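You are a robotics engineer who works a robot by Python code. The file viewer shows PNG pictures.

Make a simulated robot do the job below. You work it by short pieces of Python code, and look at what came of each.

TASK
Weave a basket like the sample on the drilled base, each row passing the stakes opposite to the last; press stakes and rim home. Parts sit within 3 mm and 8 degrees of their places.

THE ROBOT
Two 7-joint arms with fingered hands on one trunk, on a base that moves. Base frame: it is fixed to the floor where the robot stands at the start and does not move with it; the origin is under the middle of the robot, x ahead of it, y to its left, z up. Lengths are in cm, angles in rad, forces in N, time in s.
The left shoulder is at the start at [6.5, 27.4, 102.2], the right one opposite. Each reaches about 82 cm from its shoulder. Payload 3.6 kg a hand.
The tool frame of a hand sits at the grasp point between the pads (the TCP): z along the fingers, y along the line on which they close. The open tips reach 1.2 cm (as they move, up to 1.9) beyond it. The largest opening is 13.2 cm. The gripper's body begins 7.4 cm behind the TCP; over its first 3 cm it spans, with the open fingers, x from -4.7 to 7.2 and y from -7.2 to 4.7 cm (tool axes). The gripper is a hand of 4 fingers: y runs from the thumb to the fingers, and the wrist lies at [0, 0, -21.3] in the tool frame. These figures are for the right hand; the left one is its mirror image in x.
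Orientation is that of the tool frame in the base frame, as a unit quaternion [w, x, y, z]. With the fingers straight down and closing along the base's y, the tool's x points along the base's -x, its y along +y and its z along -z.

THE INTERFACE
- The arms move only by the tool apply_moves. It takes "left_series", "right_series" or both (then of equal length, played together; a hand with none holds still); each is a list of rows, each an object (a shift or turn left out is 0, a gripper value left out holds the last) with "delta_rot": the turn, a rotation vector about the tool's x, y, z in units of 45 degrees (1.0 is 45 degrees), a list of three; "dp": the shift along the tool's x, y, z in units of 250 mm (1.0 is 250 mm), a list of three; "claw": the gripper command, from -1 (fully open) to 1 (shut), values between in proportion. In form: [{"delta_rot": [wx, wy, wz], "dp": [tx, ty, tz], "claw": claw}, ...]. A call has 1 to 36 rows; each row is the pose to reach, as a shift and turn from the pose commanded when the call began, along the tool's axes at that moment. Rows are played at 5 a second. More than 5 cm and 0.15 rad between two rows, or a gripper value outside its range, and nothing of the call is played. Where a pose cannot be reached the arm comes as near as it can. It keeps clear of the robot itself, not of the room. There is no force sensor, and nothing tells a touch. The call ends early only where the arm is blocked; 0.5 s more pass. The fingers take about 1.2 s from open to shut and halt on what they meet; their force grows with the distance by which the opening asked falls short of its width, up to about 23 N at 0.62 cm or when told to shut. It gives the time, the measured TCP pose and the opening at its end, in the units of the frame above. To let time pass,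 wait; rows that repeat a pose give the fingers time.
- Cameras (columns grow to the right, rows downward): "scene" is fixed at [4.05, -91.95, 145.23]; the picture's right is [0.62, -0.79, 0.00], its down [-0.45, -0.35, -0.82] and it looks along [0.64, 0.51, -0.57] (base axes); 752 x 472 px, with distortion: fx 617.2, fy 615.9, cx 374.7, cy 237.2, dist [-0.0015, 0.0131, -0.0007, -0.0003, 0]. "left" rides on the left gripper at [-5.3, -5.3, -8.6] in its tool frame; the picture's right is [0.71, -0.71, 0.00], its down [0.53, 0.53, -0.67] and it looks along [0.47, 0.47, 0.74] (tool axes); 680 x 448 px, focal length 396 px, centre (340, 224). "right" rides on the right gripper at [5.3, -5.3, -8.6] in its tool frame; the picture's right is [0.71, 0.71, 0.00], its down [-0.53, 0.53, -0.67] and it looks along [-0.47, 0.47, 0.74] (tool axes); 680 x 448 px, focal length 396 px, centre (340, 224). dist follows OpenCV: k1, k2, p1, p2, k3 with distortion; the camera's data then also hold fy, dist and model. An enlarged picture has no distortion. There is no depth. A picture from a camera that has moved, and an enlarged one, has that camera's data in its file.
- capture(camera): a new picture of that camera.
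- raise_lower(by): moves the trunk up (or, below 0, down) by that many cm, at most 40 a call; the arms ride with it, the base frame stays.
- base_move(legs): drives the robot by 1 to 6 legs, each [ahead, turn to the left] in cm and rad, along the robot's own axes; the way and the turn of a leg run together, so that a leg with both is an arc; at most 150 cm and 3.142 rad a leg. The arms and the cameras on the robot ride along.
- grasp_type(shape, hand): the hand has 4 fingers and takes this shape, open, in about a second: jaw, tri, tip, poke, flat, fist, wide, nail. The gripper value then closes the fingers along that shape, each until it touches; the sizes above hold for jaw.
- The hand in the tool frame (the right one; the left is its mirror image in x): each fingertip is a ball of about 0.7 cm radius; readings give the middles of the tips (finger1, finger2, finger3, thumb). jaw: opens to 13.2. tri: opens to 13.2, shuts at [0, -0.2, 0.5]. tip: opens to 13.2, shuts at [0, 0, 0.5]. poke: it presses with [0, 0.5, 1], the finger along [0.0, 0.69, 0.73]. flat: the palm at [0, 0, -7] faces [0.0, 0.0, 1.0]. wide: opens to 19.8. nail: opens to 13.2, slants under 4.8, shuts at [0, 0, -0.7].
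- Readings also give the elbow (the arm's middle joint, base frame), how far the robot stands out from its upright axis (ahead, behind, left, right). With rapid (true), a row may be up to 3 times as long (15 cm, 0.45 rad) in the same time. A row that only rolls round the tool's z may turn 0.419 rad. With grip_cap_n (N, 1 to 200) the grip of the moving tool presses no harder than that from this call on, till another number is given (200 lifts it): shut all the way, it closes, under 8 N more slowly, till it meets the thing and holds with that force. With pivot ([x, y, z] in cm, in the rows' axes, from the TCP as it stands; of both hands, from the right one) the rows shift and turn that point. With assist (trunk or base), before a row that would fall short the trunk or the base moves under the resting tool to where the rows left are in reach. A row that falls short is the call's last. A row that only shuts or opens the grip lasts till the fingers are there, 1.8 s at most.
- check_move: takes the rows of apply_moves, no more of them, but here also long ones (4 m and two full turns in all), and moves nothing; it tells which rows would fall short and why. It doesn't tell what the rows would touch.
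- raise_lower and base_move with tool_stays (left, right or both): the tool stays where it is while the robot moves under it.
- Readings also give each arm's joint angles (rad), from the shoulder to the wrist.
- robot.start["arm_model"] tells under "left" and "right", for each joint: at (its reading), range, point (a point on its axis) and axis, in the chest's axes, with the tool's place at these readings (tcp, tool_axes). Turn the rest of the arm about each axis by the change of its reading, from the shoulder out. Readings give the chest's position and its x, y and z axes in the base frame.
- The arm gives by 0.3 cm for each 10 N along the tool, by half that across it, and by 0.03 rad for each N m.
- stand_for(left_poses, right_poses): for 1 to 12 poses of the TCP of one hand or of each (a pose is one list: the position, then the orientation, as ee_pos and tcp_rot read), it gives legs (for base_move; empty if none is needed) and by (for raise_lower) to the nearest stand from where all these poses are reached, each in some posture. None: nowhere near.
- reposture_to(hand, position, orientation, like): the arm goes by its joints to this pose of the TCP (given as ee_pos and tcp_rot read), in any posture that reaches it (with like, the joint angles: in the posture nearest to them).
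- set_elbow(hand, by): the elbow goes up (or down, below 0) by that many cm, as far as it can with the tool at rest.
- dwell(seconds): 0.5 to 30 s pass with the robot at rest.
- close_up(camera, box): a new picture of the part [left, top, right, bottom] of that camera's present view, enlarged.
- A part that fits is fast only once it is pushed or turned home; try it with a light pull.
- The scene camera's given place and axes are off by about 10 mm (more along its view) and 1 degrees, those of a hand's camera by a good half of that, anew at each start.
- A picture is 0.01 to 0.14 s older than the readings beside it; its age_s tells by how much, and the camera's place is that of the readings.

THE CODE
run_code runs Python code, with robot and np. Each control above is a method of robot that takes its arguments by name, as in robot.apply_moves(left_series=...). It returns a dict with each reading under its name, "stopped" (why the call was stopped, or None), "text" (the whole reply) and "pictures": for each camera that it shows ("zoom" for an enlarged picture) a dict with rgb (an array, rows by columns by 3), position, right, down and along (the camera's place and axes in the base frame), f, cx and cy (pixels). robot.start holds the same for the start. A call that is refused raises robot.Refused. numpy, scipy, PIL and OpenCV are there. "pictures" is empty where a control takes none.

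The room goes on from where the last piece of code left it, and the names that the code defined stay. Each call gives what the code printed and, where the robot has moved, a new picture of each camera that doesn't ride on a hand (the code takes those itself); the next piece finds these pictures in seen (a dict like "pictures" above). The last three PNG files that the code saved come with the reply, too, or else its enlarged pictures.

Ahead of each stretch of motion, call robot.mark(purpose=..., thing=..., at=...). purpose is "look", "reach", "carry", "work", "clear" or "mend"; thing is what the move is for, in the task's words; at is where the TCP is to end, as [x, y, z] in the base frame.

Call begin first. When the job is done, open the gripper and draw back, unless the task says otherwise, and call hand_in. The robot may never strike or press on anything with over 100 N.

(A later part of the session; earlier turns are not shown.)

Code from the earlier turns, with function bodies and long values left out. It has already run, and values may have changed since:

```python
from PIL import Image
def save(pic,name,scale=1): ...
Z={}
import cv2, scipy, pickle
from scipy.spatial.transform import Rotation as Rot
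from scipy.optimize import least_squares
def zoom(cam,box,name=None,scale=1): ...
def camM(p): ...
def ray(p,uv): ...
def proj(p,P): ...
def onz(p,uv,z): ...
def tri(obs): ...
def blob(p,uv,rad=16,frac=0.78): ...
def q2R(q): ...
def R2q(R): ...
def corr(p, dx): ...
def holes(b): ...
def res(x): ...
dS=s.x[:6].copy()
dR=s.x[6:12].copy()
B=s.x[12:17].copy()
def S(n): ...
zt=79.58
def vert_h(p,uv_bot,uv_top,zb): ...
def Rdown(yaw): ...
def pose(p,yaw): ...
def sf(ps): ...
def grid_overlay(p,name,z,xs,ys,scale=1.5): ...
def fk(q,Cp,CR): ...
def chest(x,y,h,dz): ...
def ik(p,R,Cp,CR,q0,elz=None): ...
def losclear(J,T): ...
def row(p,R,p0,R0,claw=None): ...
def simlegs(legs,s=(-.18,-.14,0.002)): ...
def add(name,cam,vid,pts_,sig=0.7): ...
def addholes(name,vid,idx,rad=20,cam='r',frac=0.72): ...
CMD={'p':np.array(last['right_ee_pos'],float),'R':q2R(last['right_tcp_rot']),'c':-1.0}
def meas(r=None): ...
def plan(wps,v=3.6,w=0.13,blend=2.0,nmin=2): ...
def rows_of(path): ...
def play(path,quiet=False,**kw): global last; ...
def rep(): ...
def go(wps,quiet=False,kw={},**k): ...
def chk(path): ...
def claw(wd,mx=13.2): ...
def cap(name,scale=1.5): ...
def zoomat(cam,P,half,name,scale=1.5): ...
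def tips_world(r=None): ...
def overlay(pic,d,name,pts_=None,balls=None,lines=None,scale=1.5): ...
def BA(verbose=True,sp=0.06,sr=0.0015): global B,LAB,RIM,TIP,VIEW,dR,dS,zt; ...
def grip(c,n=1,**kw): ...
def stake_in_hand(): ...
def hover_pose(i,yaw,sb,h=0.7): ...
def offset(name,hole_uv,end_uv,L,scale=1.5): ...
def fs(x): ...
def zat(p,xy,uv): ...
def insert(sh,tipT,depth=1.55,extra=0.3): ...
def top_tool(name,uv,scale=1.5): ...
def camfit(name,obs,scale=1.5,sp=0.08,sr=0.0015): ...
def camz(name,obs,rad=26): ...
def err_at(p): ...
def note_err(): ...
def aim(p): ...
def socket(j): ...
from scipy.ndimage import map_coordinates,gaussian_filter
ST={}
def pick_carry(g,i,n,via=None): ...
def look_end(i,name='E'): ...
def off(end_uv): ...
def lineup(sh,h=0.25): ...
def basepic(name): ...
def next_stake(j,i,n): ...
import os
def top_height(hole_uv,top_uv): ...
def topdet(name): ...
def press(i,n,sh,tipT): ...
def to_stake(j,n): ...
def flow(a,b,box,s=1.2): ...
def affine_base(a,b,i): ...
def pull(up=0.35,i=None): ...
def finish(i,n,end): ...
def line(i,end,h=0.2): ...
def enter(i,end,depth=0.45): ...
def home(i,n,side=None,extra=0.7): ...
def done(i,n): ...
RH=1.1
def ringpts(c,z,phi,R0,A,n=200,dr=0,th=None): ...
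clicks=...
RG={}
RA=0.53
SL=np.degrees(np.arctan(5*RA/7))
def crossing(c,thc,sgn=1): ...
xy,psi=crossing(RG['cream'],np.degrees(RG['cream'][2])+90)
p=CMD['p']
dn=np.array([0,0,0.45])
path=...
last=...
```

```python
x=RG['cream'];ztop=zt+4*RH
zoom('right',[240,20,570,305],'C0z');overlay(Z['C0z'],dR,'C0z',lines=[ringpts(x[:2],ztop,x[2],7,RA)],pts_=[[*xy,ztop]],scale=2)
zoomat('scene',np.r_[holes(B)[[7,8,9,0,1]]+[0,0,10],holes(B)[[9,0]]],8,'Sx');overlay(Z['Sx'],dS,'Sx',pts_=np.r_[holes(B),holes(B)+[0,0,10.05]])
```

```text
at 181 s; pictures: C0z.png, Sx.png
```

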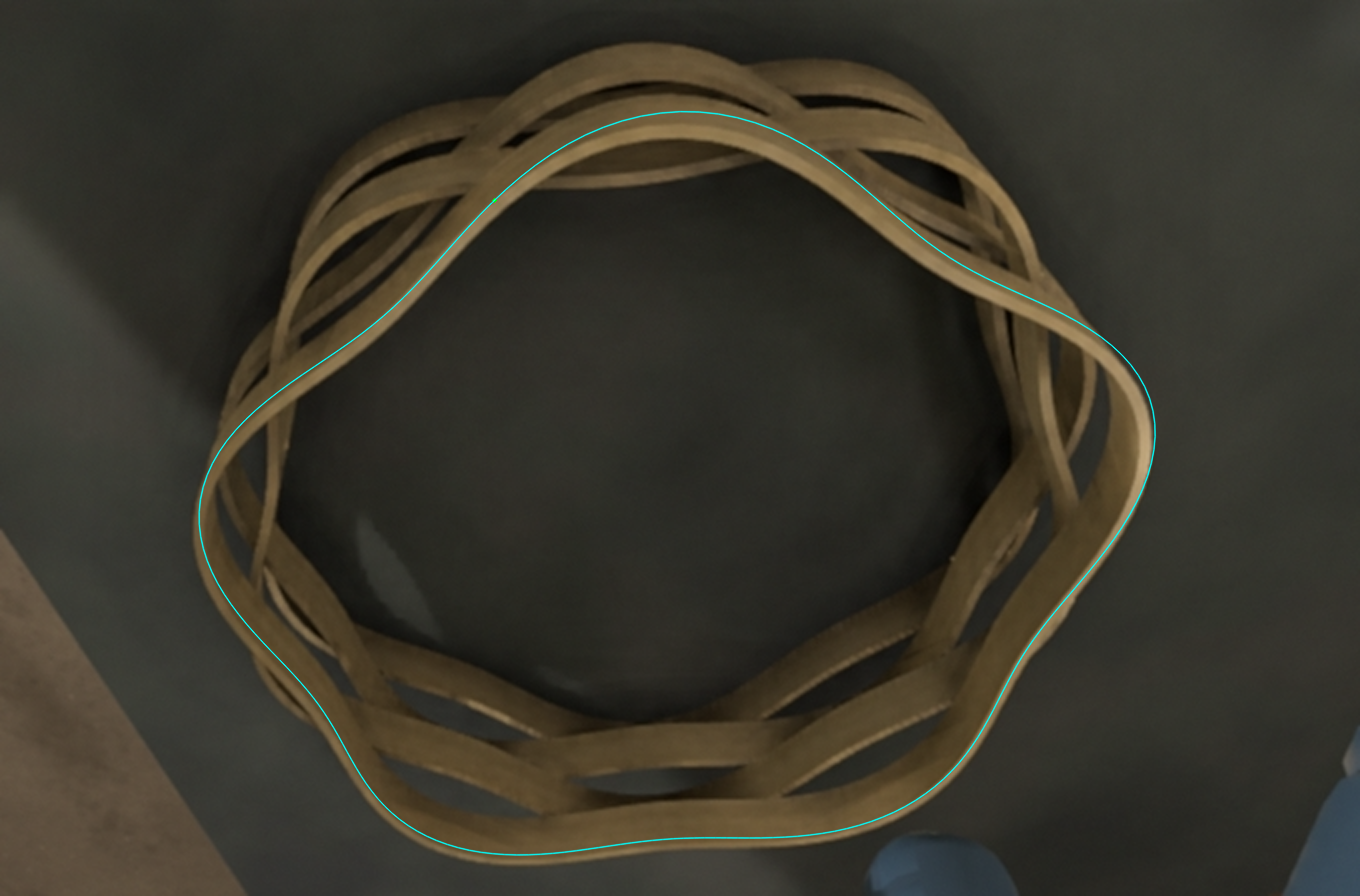

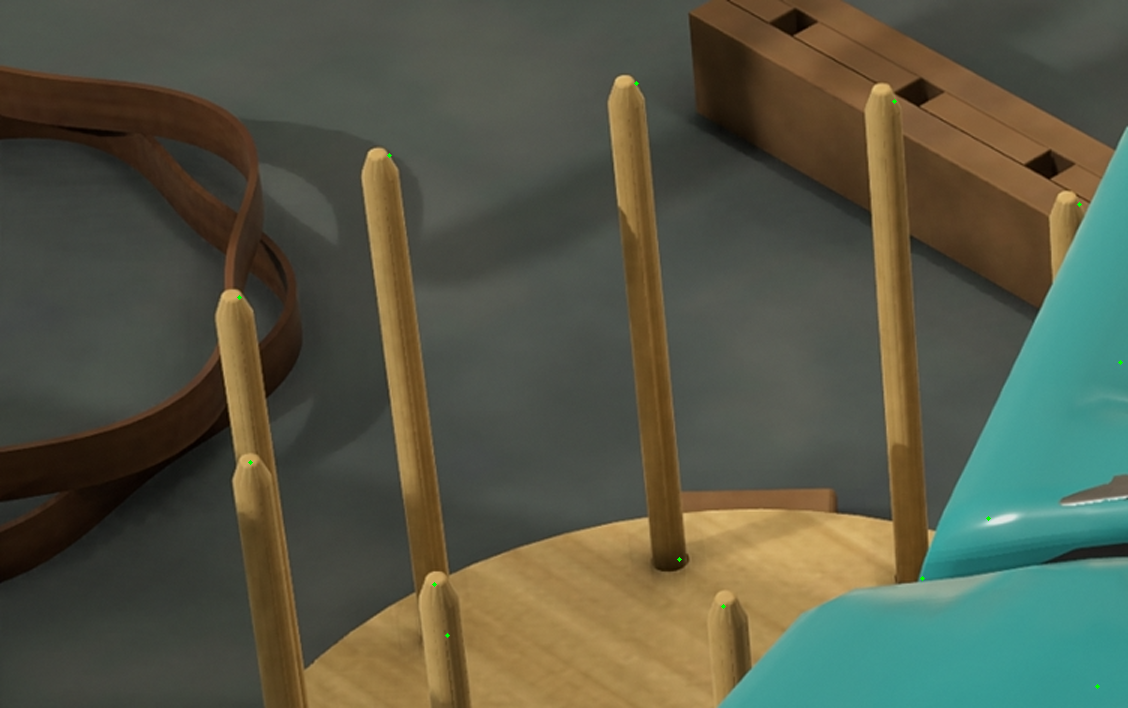

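```python
TH=0.16
def ring_edges(x,campos,n=150):
    """x = cx,cy,ztop,phi,rx,ry ; silhouette points and tangents"""
    th=np.arange(n)*2*np.pi/n;r=7+RA*np.cos(5*th);dr=-5*RA*np.sin(5*th)
    P=np.c_[r*np.cos(th),r*np.sin(th),0*th];T=np.c_[dr*np.cos(th)-r*np.sin(th),dr*np.sin(th)+r*np.cos(th),0*th];T/=np.linalg.norm(T,axis=1)[:,None]
    N=np.c_[T[:,1],-T[:,0],0*th];Rm=ringR(x);c=np.array(x[:3]);cl=Rm.T@(campos-c)
    v=cl-P;dn=(v*N).sum(1);s=np.sign(dn)[:,None]
    top=P-s*N*TH/2;bot=P+s*N*TH/2-[0,0,RH]
    return np.r_[top,bot],np.r_[T,T]
def ringR(x): return Rot.from_rotvec([x[4],x[5],0]).as_matrix()@Rot.from_euler('z',x[3]).as_matrix()
def ring_world(x,n=200):
    P=ringpts((0,0),0,0,7,RA,n);return P@ringR(x).T+x[:3]
def ring_fit(views,x0,sig,coarse=0.35,wb=0.7,verbose=True):
    """views: list of (pic, correction, mask or None); sig: prior widths of the six values"""
    x0=np.array(x0,float);sig=np.array(sig,float);V=[]
    for pic,d,mask in views:
        pc=corr(pic,d);im=np.log(np.asarray(pic['rgb']).astype(np.float32)+12)
        gx=np.stack([gaussian_filter(im[...,k],1.0,order=(0,1)) for k in range(3)]);gy=np.stack([gaussian_filter(im[...,k],1.0,order=(1,0)) for k in range(3)])
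        V.append((pc,gx,gy,mask))
    def samples(x,pc,mask):
        P,T=ring_edges(x,pc['position']);Rm=ringR(x);W=P@Rm.T+x[:3];uv=proj(pc,W);t=proj(pc,W+0.02*T@Rm.T)-uv;t/=np.linalg.norm(t,axis=1)[:,None]
        nrm=np.c_[t[:,1],-t[:,0]];H,Wd=pc['rgb'].shape[:2];dep=(W-pc['position'])@pc['along']
        ok=(uv[:,0]>6)&(uv[:,0]<Wd-6)&(uv[:,1]>6)&(uv[:,1]<H-6)&(dep>2)
        if mask is not None: ok&=~mask[np.clip(uv[:,1].astype(int),0,H-1),np.clip(uv[:,0].astype(int),0,Wd-1)]
        w=np.r_[np.ones(len(P)//2),np.full(len(P)//2,wb)]
        return P[ok],uv[ok],nrm[ok],pc['f']/dep[ok],w[ok]
    def resp(gx,gy,uv,nrm,offs):
        q=uv[:,None]+offs[...,None]*nrm[:,None]-0.5;c=[q[...,1],q[...,0]]
        g=np.stack([map_coordinates(gx[k],c,order=1)*nrm[:,:1]+map_coordinates(gy[k],c,order=1)*nrm[:,1:] for k in range(3)])
        return np.linalg.norm(g,axis=0)
    def score(x):
        s=0
        for pc,gx,gy,mask in V:
            P,uv,nrm,k,w=samples(x,pc,mask);s+=(np.minimum(resp(gx,gy,uv,nrm,np.zeros((len(P),1)))[:,0],0.08)*w).sum()/max(w.sum(),1)
        return s/len(V)
    def run(x,ranges):
        for rg in ranges:
            D=[]
            for pc,gx,gy,mask in V:
                P,uv,nrm,k,w=samples(x,pc,mask);offs=np.linspace(-1,1,31)[None]*np.maximum(rg*k,2.5)[:,None]
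                r=np.minimum(resp(gx,gy,uv,nrm,offs),0.25)*np.exp(-0.5*np.linspace(-1,1,31)**2)
                j=r.argmax(1);ii=np.arange(len(P));st=np.clip(r[ii,j]/0.05,0,1)*w
                D.append((pc,P,uv+offs[ii,j][:,None]*nrm,nrm,k,st))
            def f(y):
                Rm=ringR(y);out=[]
                for pc,P,tg,nrm,k,st in D:
                    e=((proj(pc,P@Rm.T+y[:3])-tg)*nrm).sum(1)/k/(rg*0.3);out.append(np.sign(e)*np.sqrt(np.log1p(e*e)*st)*0.5)
                return np.concatenate(out+[(y-x0)/sig])
            s=least_squares(f,x,x_scale=[1,1,1,.14,.14,.14],max_nfev=12);x=s.x
        return x
    rs=np.random.RandomState(0);best=None
    for t in range(10 if coarse>0.1 else 3):
        st=x0+(rs.randn(6)*np.minimum(sig,[coarse,coarse,coarse,coarse/10,coarse/14,coarse/14])*0.7 if t else 0)
        x=run(st,[0.25,0.15,0.1,0.06,0.04]);sc=score(x)
        if best is None or sc>best[0]:best=(sc,x)
    sc,x=best
    if verbose:print('ring',x[:3].round(2),'phi',np.degrees(x[3]).round(1),'tilt',np.degrees(x[4:]).round(1),'score',round(sc,3))
    return x
def show_ring(pic,d,x,name,scale=1.5,pts_=None):
    P,T=ring_edges(x,corr(pic,d)['position'],300);W=P@ringR(x).T+x[:3];pc=corr(pic,d)
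    im=cv2.resize(np.asarray(pic['rgb']).copy(),None,fx=scale,fy=scale,interpolation=cv2.INTER_CUBIC)
    for k,(u,v) in enumerate(proj(pc,W)*scale-.5):
        if k%2==0 and abs(u)<5000 and abs(v)<5000:cv2.circle(im,(int(round(u)),int(round(v))),1,(0,255,255) if k<300 else (255,0,255),-1)
    if pts_ is not None:
        for u,v in proj(pc,pts_)*scale-.5:cv2.circle(im,(int(round(u)),int(round(v))),2,(0,255,0),-1)
    Image.fromarray(im).save(name+'.png')
import time;t=time.time()
x=RG['cream'];xs=ring_fit([(Z['cream'],dS,None)],[x[0],x[1],ztop,x[2],0,0],[.3,.3,.01,.05,.001,.001],0.1)
xh=ring_fit([(Z['C0z'],dR,None)],[x[0],x[1],ztop,x[2],0,0],[.4,.4,.3,.05,.003,.003]);print(time.time()-t)
show_ring(Z['C0z'],dR,xh,'o',2)
```

```text
ring [ 53.11 -64.25  83.77] phi 4.5 tilt [-0.  0.] score 0.078
ring [ 53.   -64.38  83.81] phi 4.5 tilt [0. 0.] score 0.077
2.1559853553771973
at 181 s; pictures: o.png
```

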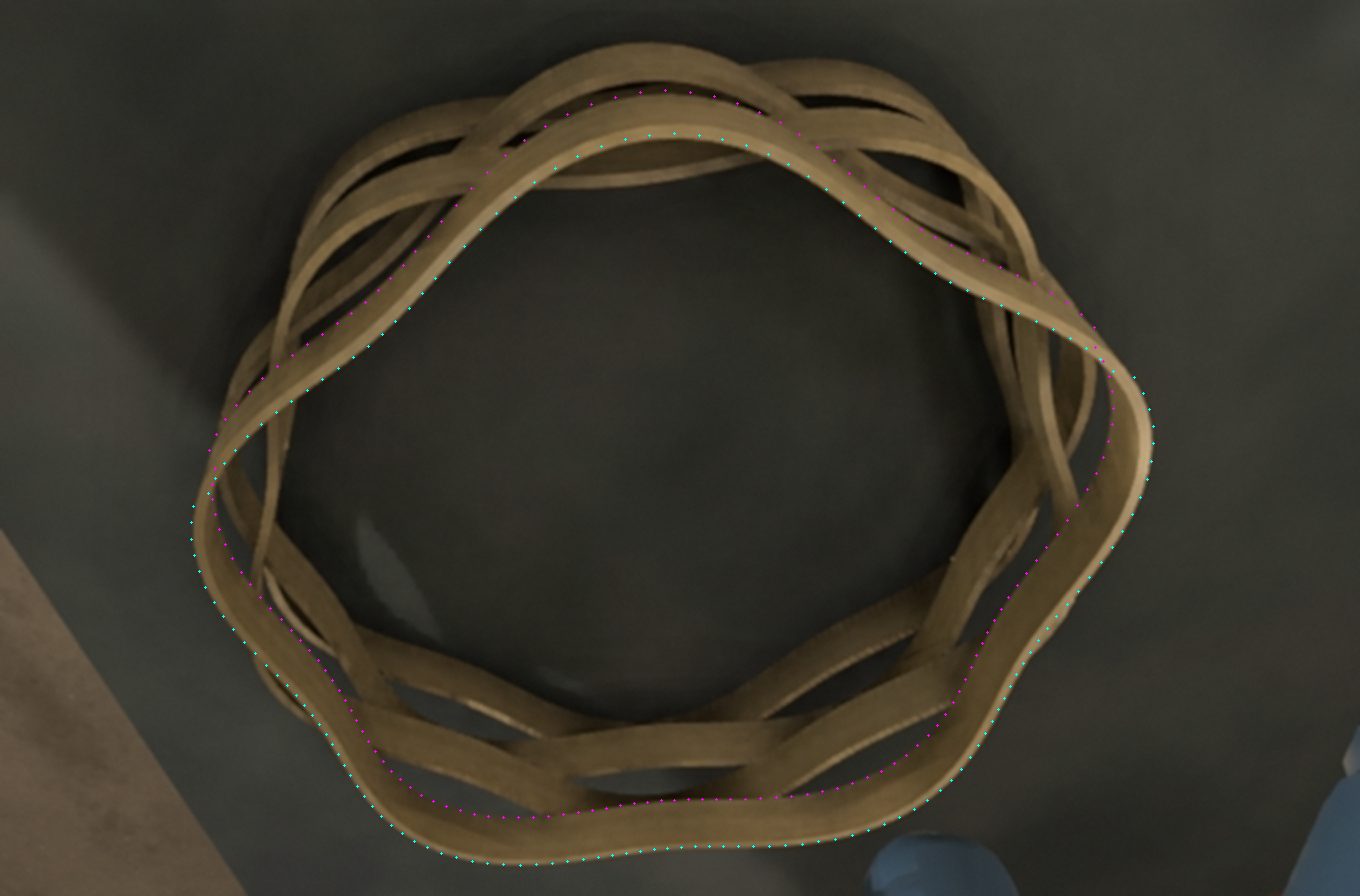

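```python
SH=dict(R0=7.0,A=0.53,A2=0.0,A3=0.0)
def rfun(th): 
    return (SH['R0']+SH['A']*np.cos(5*th)+SH['A2']*np.cos(10*th)+SH['A3']*np.cos(15*th),
            -5*SH['A']*np.sin(5*th)-10*SH['A2']*np.sin(10*th)-15*SH['A3']*np.sin(15*th))
def ring_edges(x,campos,n=150):
    th=np.arange(n)*2*np.pi/n;r,dr=rfun(th)
    P=np.c_[r*np.cos(th),r*np.sin(th),0*th];T=np.c_[dr*np.cos(th)-r*np.sin(th),dr*np.sin(th)+r*np.cos(th),0*th];T/=np.linalg.norm(T,axis=1)[:,None]
    N=np.c_[T[:,1],-T[:,0],0*th];Rm=ringR(x);c=np.array(x[:3]);cl=Rm.T@(campos-c)
    v=cl-P;dn=(v*N).sum(1);s=np.sign(dn)[:,None]
    return np.r_[P-s*N*TH/2,P+s*N*TH/2-[0,0,RH]],np.r_[T,T]
def edge_resid(pic,d,x,rg=0.12):
    pc=corr(pic,d);g=np.log(np.asarray(pic['rgb']).astype(float).mean(2)+12);gx=gaussian_filter(g,1,order=(0,1));gy=gaussian_filter(g,1,order=(1,0))
    P,T=ring_edges(x,pc['position'],300);P,T=P[:300],T[:300];Rm=ringR(x);N=np.c_[T[:,1],-T[:,0],0*T[:,0]]
    offs=np.linspace(-rg,rg,49);out=[]
    for i in range(300):
        uv=proj(pc,(P[i]+offs[:,None]*N[i])@Rm.T+x[:3])-.5;n=uv[-1]-uv[0];n/=np.linalg.norm(n)
        r=np.abs(map_coordinates(gx,uv.T[::-1],order=1)*n[0]+map_coordinates(gy,uv.T[::-1],order=1)*n[1]);out.append((i*2*np.pi/300,offs[r.argmax()],r.max()))
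    return np.array(out)
for pic,d,x in((Z['C0z'],dR,xh),(Z['cream'],dS,xs)):
    E=edge_resid(pic,d,x);E=E[(E[:,2]>0.08)&(np.abs(E[:,1])<0.115)];t=E[:,0]
    A=np.c_[np.ones(len(t)),np.cos(5*t),np.cos(10*t),np.cos(15*t),np.sin(5*t),np.cos(t),np.sin(t)]
    s=least_squares(lambda c:A@c-E[:,1],np.zeros(7),loss='soft_l1',f_scale=0.015);print(len(t),s.x.round(3),np.median(np.abs(s.fun)).round(3))
```

```text
287 [ 0.001 -0.029  0.001  0.002  0.    -0.006 -0.031] 0.009
270 [-0.001 -0.034  0.001 -0.001  0.003 -0.014  0.008] 0.007
at 181 s; pictures: none, as the robot has not moved
```

```python
SH['A']=RA=0.5;SL=np.degrees(np.arctan(5*RA/7))
xh=ring_fit([(Z['C0z'],dR,None)],xh,[.4,.4,.3,.05,.003,.003],0.1)
xy,psi=crossing(xh,np.degrees(xh[3])+90);e=meas()[0]-CMD['p'];note_err()
g=np.r_[xy,ztop+0.2];print(g,psi)
robot.mark(purpose='reach',thing='cream row 1',at=list(g))
go([(g-e+[0,0,2.5],Rdown(psi),claw(2.2)),(g-e,None,None,1.0)],blend=1.2)
print(last['right_fingertips']);cap('C1');zoomat('scene',[g],25,'C1s');overlay(Z['C1s'],dS,'C1s',balls=tips_world())
```

```text
ring [ 53.   -64.39  83.81] phi 4.6 tilt [0.  0.1] score 0.077
[ 52.44264804 -57.41704659  83.96728943] 204.230539186768
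t 183.7 tcp [ 52.34 -57.52  84.12] err [-0.12 -0.22  0.03] rot err [ 0.0024 -0.0015  0.0025] w 2.76 elb [25.38, -66.66, 110.04] q [ 1.7   2.26 -1.76  2.08 -1.36  1.39 -1.57]
[[9.59, 0.04, -0.87], [0.01, 1.74, 0.33], [-9.61, -0.07, -0.92], [0.03, -2.14, 0.57]]
at 184 s; pictures: scene, C1.png, C1s.png
```

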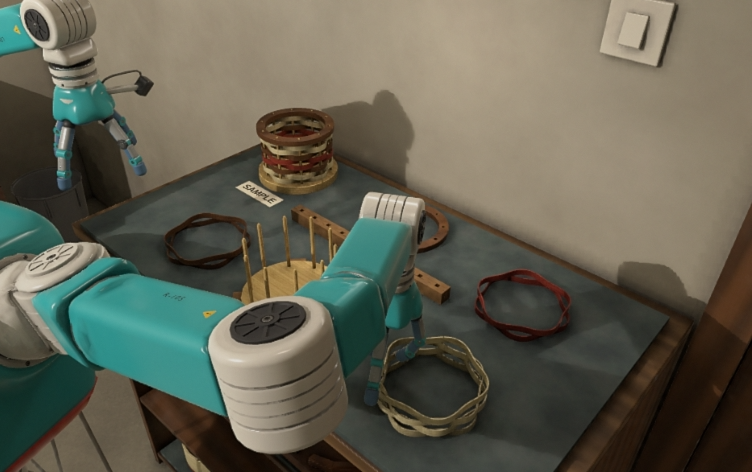

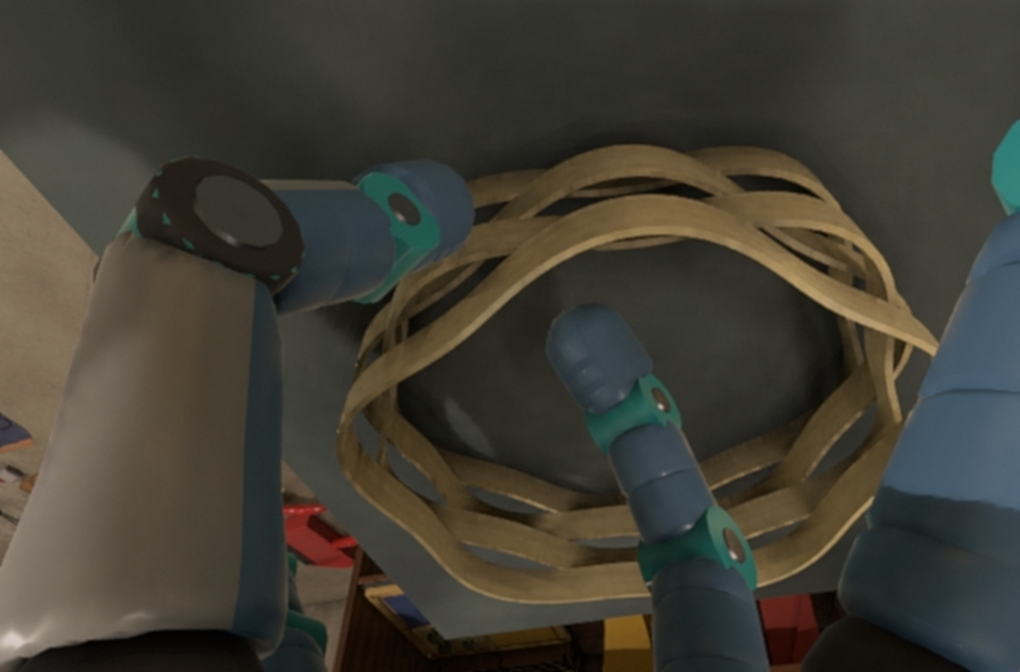

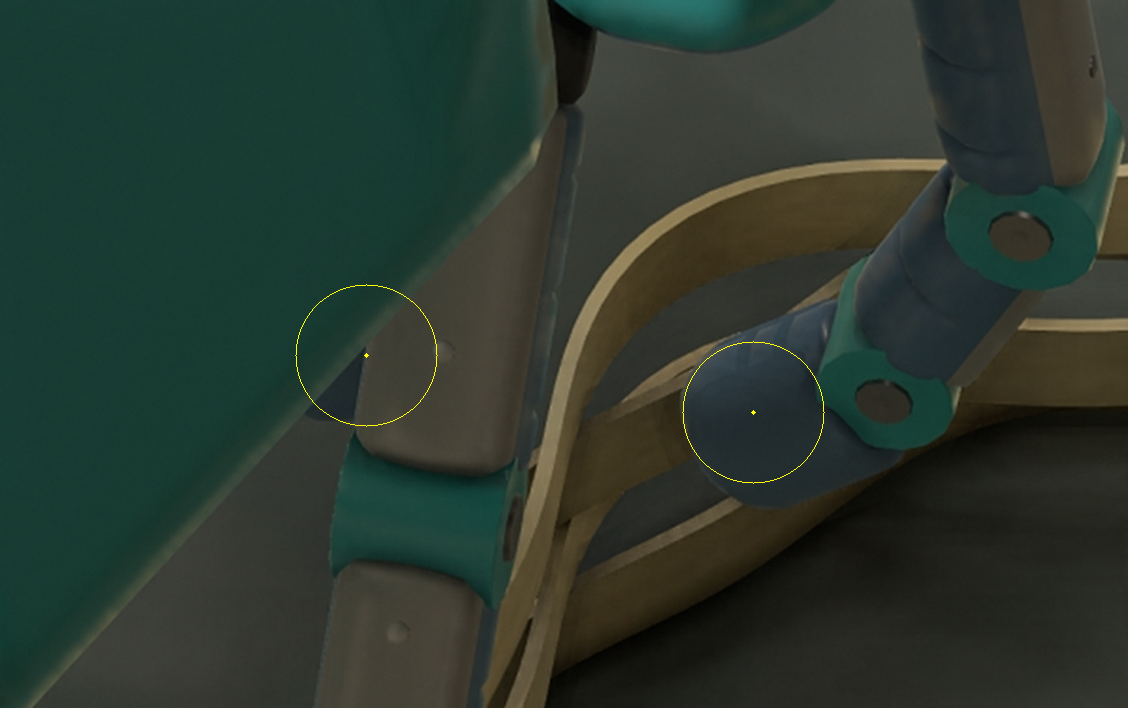

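```python
POLY_OPEN=[[(0,672),(0,630),(90,265),(135,185),(180,148),(270,172),(360,170),(420,152),(482,192),(474,244),(384,309),(290,322),(296,560),(335,630),(335,672)],
[(540,335),(578,296),(628,306),(663,372),(688,408),(724,498),(765,558),(775,672),(645,672),(632,550),(582,432)],
[(1020,112),(986,158),(986,220),(912,398),(862,518),(834,588),(836,628),(796,672),(1020,672)]]
def mask_for(pic,polys):
    m=np.zeros(pic['rgb'].shape[:2],np.uint8)
    for pl_ in polys:
        q=(np.array(pl_)/1.5-[340,224])/395.7*pic['f']+[pic['cx'],pic['cy']];cv2.fillPoly(m,[np.round(q).astype(np.int32)],1)
    return cv2.dilate(m,np.ones((5,5),np.uint8))>0
def in_tool(x):
    p,R=meas();W=(ring_world(x,1001)-p)@R;i=np.argmin(np.hypot(W[:,0],W[:,1]));t=W[min(i+1,1000)]-W[i-1]
    print('band top in tool',W[i].round(2),'band dir',np.degrees(np.arctan2(t[1],t[0])).round(1),'centre in tool',(R.T@(x[:3]-p)).round(2));return W[i]
zoom('right',[215,85,645,420],'C1z')
x1=ring_fit([(Z['C1z'],dR,mask_for(Z['C1z'],POLY_OPEN))],xh,[.4,.4,.3,.05,.003,.003],0.2);in_tool(x1);show_ring(Z['C1z'],dR,x1,'o',2)
```

```text
ring [ 53.03 -64.34  83.83] phi 4.6 tilt [0.  0.1] score 0.077
band top in tool [-0.   -0.09  0.28] band dir 178.7 centre in tool [-2.19  6.5   0.27]
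at 184 s; pictures: C1z.png, o.png
```

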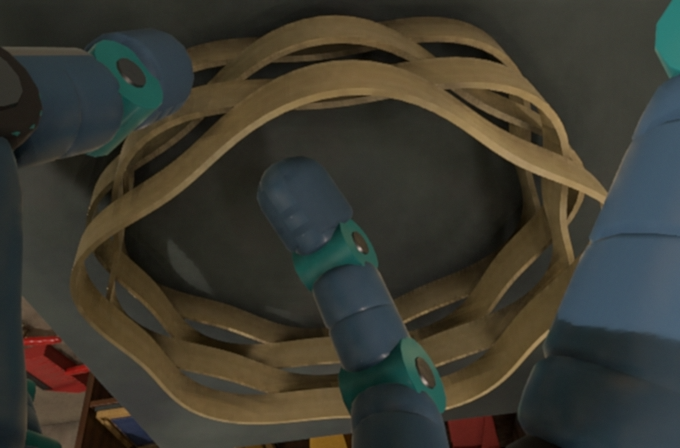

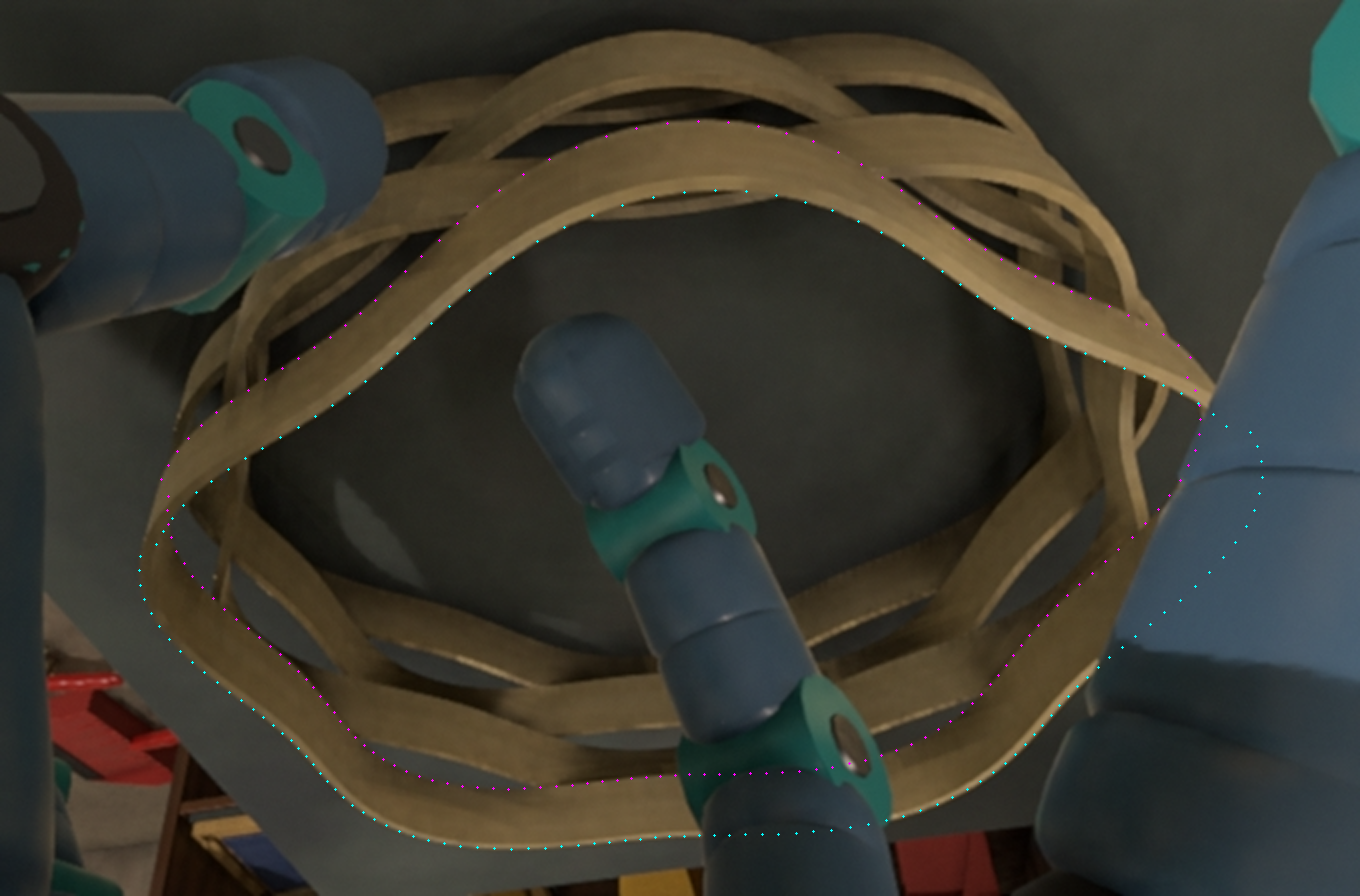

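```python
a=CMD['p']+[0,0,-0.15]
play([(a,CMD['R'],CMD['c']),(a,CMD['R'],1.0)],grip_cap_n=7);print(last['right_fingertips'])
cap('C2');zoom('right',[215,85,645,420],'C2z',1);os.remove('C2z.png')
x2=ring_fit([(Z['C2z'],dR,mask_for(Z['C2z'],POLY_OPEN))],x1,[.4,.4,.3,.1,.1,.1],0.3);in_tool(x2);show_ring(Z['C2z'],dR,x2,'o',2)
```

```text
t 185.4 tcp [ 52.28 -57.37  83.78] err [-0.18 -0.07 -0.16] rot err [ 0.0024 -0.0015  0.0025] w 0.01 elb [25.38, -66.66, 110.04] q [ 1.7   2.26 -1.76  2.08 -1.36  1.38 -1.57]
[[9.45, -0.01, -0.68], [-0.03, 0.39, 0.66], [-9.44, -0.04, -0.65], [-0.07, -0.7, 0.52]]
ring [ 52.97 -64.33  83.65] phi 4.5 tilt [-0.  -0.1] score 0.068
band top in tool [-0.    0.04  0.13] band dir 179.1 centre in tool [-2.24  6.63  0.11]
at 185 s; pictures: scene, C2.png, o.png
```

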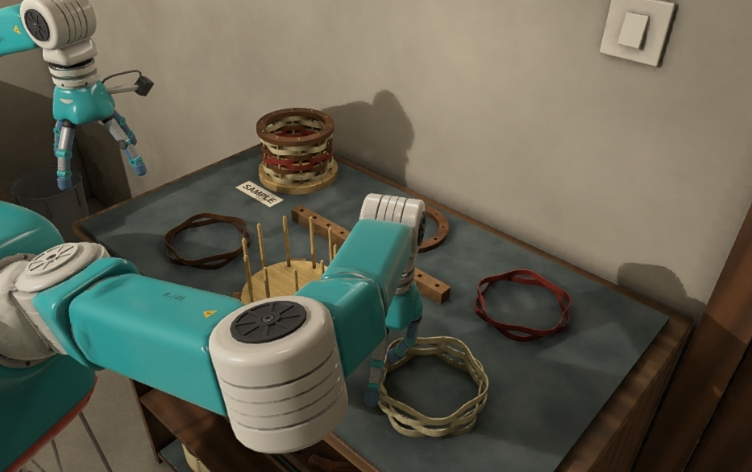

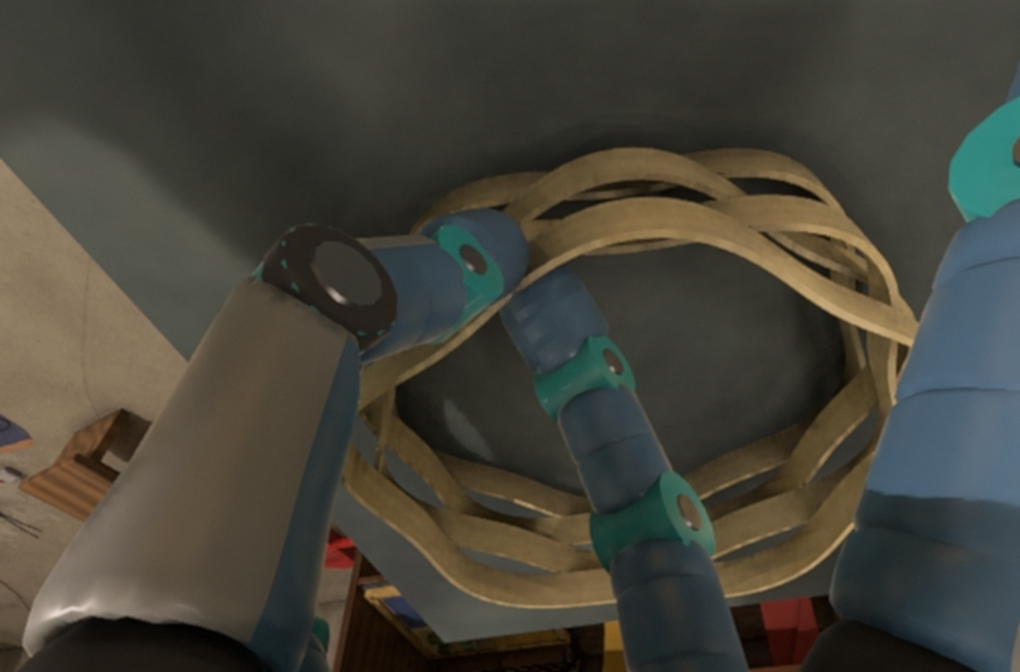

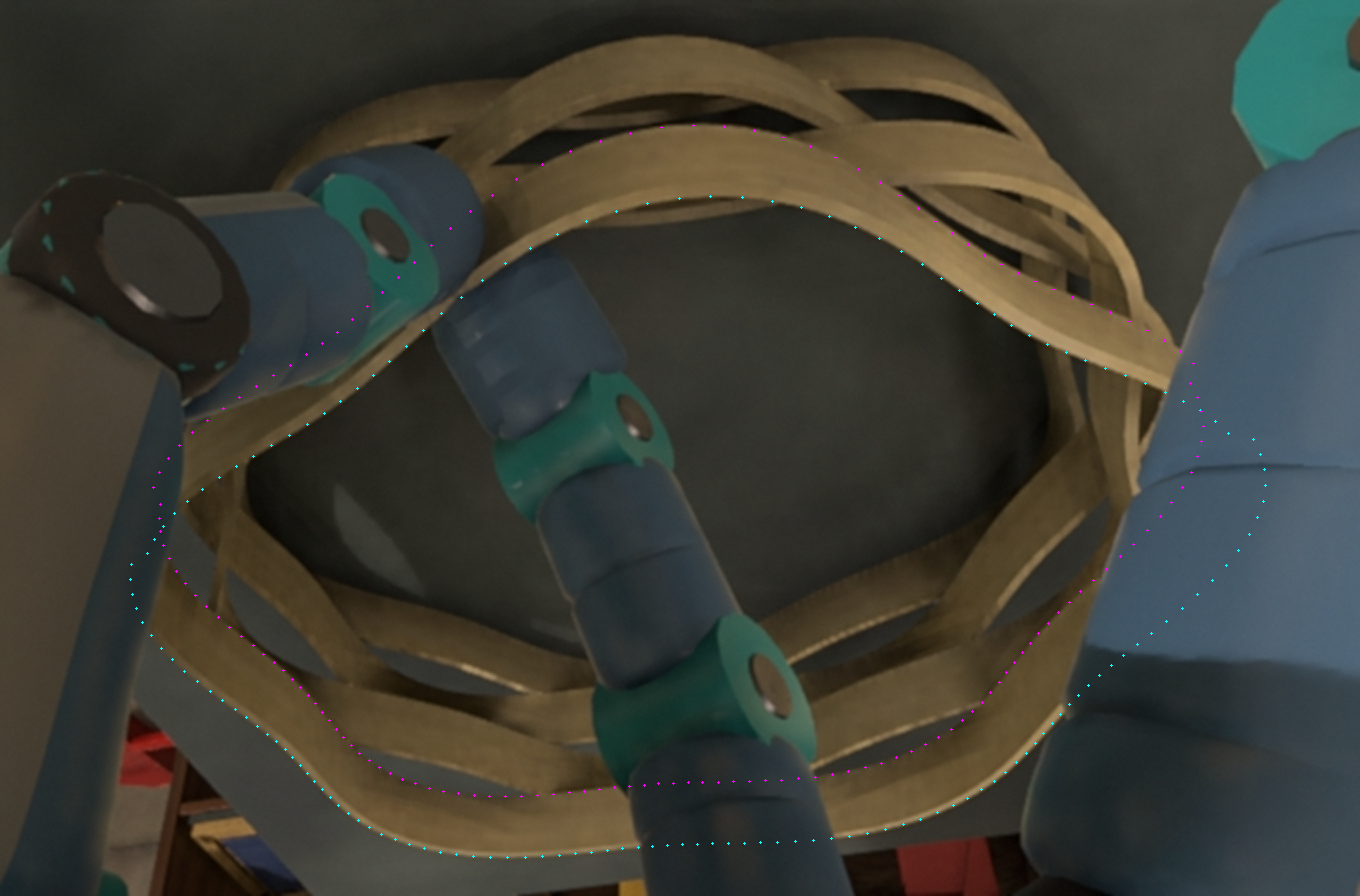

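```python
POLY=[[(15,672),(22,620),(245,278),(270,235),(310,218),(365,232),(420,230),(445,210),(495,203),(532,235),(530,275),(500,308),(440,348),(365,368),(362,420),(335,560),(365,620),(360,672)],
[(496,305),(565,262),(615,325),(640,385),(675,470),(718,535),(750,672),(618,672),(586,530),(530,385)],
[(1020,92),(965,115),(944,170),(955,225),(928,285),(895,395),(857,490),(828,585),(830,620),(790,672),(1020,672)]]
def tool_of(x):
    p,R=meas();return R.T@(x[:3]-p),R.T@ringR(x)
def world_of(ct,Rt):
    p,R=meas();Rm=R@Rt;z=Rm[:,2];ax=np.cross([0,0,1],z);rv=ax/max(np.linalg.norm(ax),1e-9)*np.arccos(np.clip(z[2],-1,1))
    Rz=Rot.from_rotvec(rv).as_matrix().T@Rm;return np.r_[p+R@ct,np.arctan2(Rz[1,0],Rz[0,0]),rv[:2]]
def held(name='H',coarse=0.4,show=True,pts_=None):
    pic=zoom('right',[205,85,635,425],name,1);os.remove(name+'.png')
    x=ring_fit([(pic,dR,mask_for(pic,POLY))],world_of(*ST['rt']),[.6,.6,.6,.1,.1,.1],coarse);ST['rt']=tool_of(x);in_tool(x)
    if show:show_ring(pic,dR,x,name,1.8,pts_)
    return x
ST['rt']=tool_of(x2)
robot.mark(purpose='carry',thing='cream row 1',at=list(meas()[0]+[0,0,3]))
go([(CMD['p']+[0,0,3],None,None,1.0)],blend=1.5);print(last['right_fingertips']);x=held()
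zoomat('scene',ring_world(x),10,'Hs',1);show_ring(Z['Hs'],dS,x,'Hs')
```

```text
t 186.9 tcp [ 52.49 -57.33  86.85] err [ 0.03 -0.03 -0.09] rot err [ 0.0024 -0.0015  0.0025] w 0.01 elb [24.89, -67.2, 109.73] q [ 1.77  2.27 -1.72  2.06 -1.34  1.49 -1.57]
[[7.56, -0.06, 0.39], [-0.03, 0.3, 0.45], [-7.78, 0.0, 0.35], [-0.07, -0.7, 0.52]]
ring [ 52.79 -63.51  86.7 ] phi 4.6 tilt [1.2 0.9] score 0.068
band top in tool [-0.   -0.84 -0.01] band dir 179.4 centre in tool [-2.28  5.75  0.13]
at 187 s; pictures: scene, H.png, Hs.png
```

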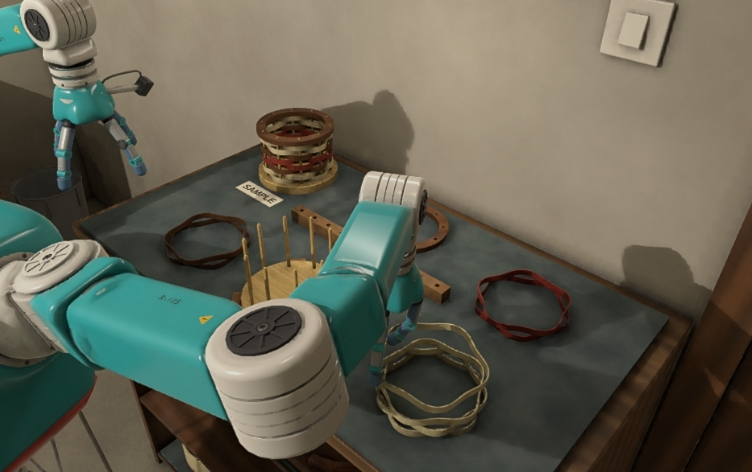

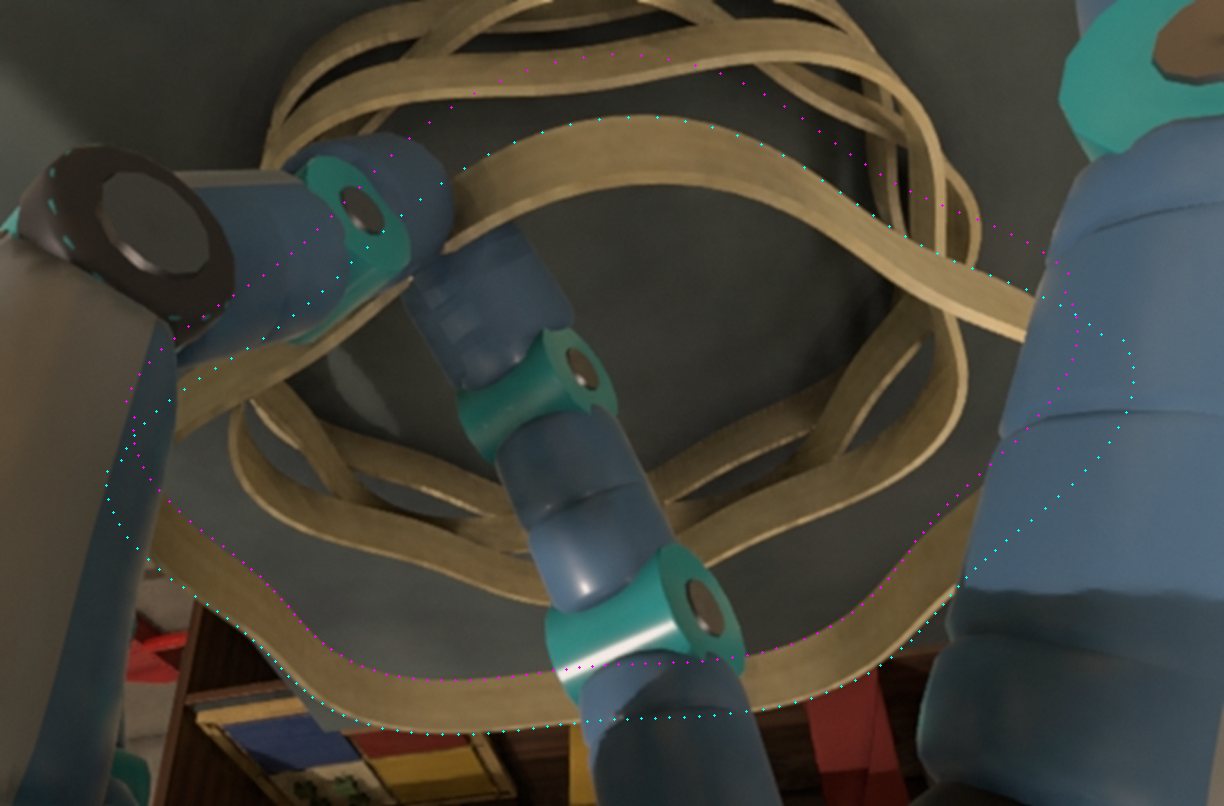

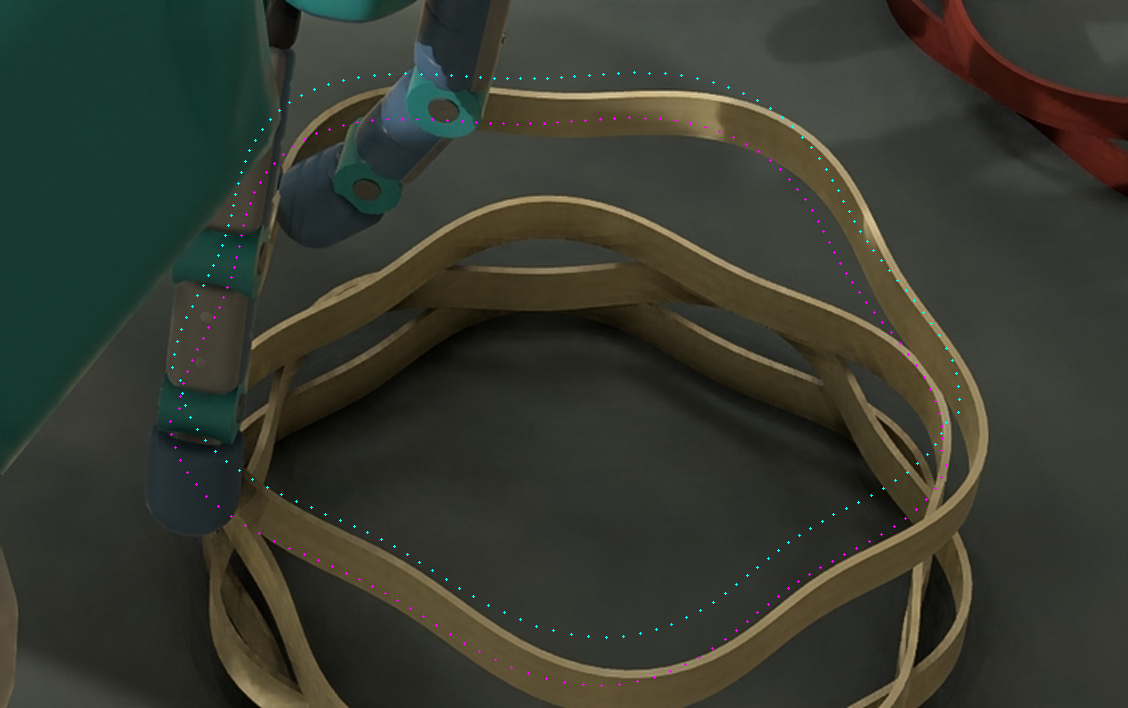

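```python
r=robot.capture(camera='right');print(r['text'])
def held(name='H',show=True,pts_=None,extra=None):
    pic=zoom('right',[205,85,635,425],name,1);os.remove(name+'.png')
    V=[(pic,dR,mask_for(pic,POLY))]+(extra or []);p,R=meas();ct,Rt=ST['rt'];cands=[]
    # starts: turns about the pinch point
    g=np.array([0,0,0.5])
    for rv in([0,0,0],[.04,0,0],[-.04,0,0],[-.08,0,0],[.08,0,0],[0,.04,0],[0,-.04,0],[0,0,.04],[0,0,-.04]):
        Q=Rot.from_rotvec(rv).as_matrix();x0=world_of(g+Q@(ct-g),Q@Rt)
        x,sc=ring_fit2(V,x0,[.5,.5,.5,.08,.08,.08]);W=(ring_world(x,1001)-p)@R;w=W[np.argmin(np.hypot(W[:,0],W[:,1]))]
        cands.append((sc-0.02*max(0,abs(w[1])-0.25)-0.02*max(0,abs(w[2]-0.1)-0.4),x))
    sc,x=max(cands,key=lambda c:c[0])
    print('ring',x[:3].round(2),'phi',np.degrees(x[3]).round(1),'tilt',np.degrees(x[4:]).round(1),'score',round(sc,3))
    ST['rt']=tool_of(x);in_tool(x)
    if show:show_ring(pic,dR,x,name,1.8,pts_)
    return x
_gc={}
def ring_fit2(views,x0,sig,ranges=(0.25,0.15,0.1,0.06,0.04),wb=0.8):
    x0=np.array(x0,float);sig=np.array(sig,float);V=[]
    for pic,d,mask in views:
        key=id(pic['rgb'])
        if key not in _gc or _gc[key][2] is not pic['rgb']:
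            if len(_gc)>4:_gc.clear()
            im=np.log(np.asarray(pic['rgb']).astype(np.float32)+12)
            _gc[key]=(np.stack([gaussian_filter(im[...,k],1.0,order=(0,1)) for k in range(3)]),np.stack([gaussian_filter(im[...,k],1.0,order=(1,0)) for k in range(3)]),pic['rgb'])
        V.append((corr(pic,d),*_gc[key][:2],mask))
    def samples(x,pc,mask):
        P,T=ring_edges(x,pc['position']);Rm=ringR(x);W=P@Rm.T+x[:3];uv=proj(pc,W);t=proj(pc,W+0.02*T@Rm.T)-uv;t/=np.linalg.norm(t,axis=1)[:,None]
        nrm=np.c_[t[:,1],-t[:,0]];H,Wd=pc['rgb'].shape[:2];dep=(W-pc['position'])@pc['along']
        ok=(uv[:,0]>6)&(uv[:,0]<Wd-6)&(uv[:,1]>6)&(uv[:,1]<H-6)&(dep>2)
        if mask is not None: ok&=~mask[np.clip(uv[:,1].astype(int),0,H-1),np.clip(uv[:,0].astype(int),0,Wd-1)]
        w=np.r_[np.ones(len(P)//2),np.full(len(P)//2,wb)]
        return P[ok],uv[ok],nrm[ok],pc['f']/dep[ok],w[ok]
    def resp(gx,gy,uv,nrm,offs):
        q=uv[:,None]+offs[...,None]*nrm[:,None]-0.5;c=[q[...,1],q[...,0]]
        return np.linalg.norm(np.stack([map_coordinates(gx[k],c,order=1)*nrm[:,:1]+map_coordinates(gy[k],c,order=1)*nrm[:,1:] for k in range(3)]),axis=0)
    x=x0
    for rg in ranges:
        D=[]
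        for pc,gx,gy,mask in V:
            P,uv,nrm,k,w=samples(x,pc,mask);offs=np.linspace(-1,1,31)[None]*np.maximum(rg*k,2.5)[:,None]
            r=np.minimum(resp(gx,gy,uv,nrm,offs),0.25)*np.exp(-0.5*np.linspace(-1,1,31)**2)
            j=r.argmax(1);ii=np.arange(len(P));D.append((pc,P,uv+offs[ii,j][:,None]*nrm,nrm,k,np.clip(r[ii,j]/0.05,0,1)*w))
        def f(y):
            Rm=ringR(y);out=[]
            for pc,P,tg,nrm,k,st in D:
                e=((proj(pc,P@Rm.T+y[:3])-tg)*nrm).sum(1)/k/(rg*0.3);out.append(np.sign(e)*np.sqrt(np.log1p(e*e)*st)*0.5)
            return np.concatenate(out+[(y-x0)/sig])
        x=least_squares(f,x,x_scale=[1,1,1,.14,.14,.14],max_nfev=12).x
    s=0
    for pc,gx,gy,mask in V:
        P,uv,nrm,k,w=samples(x,pc,mask);s+=(np.minimum(resp(gx,gy,uv,nrm,np.zeros((len(P),1)))[:,0],0.08)*w).sum()/max(w.sum(),1)
    return x,s/len(V)
p,R=meas();ST['rt']=(np.array([-2.24,6.63,0.11]),ST['rt'][1]);x=held();show_ring(Z['Hs'],dS,x,'Hs')
```

```text
taken
ring [ 52.87 -64.09  87.16] phi 4.8 tilt [ 0.2 -2.5] score 0.061
band top in tool [-0.   -0.28 -0.31] band dir -179.2 centre in tool [-2.44  6.32 -0.32]
at 187 s; pictures: H.png, Hs.png
```

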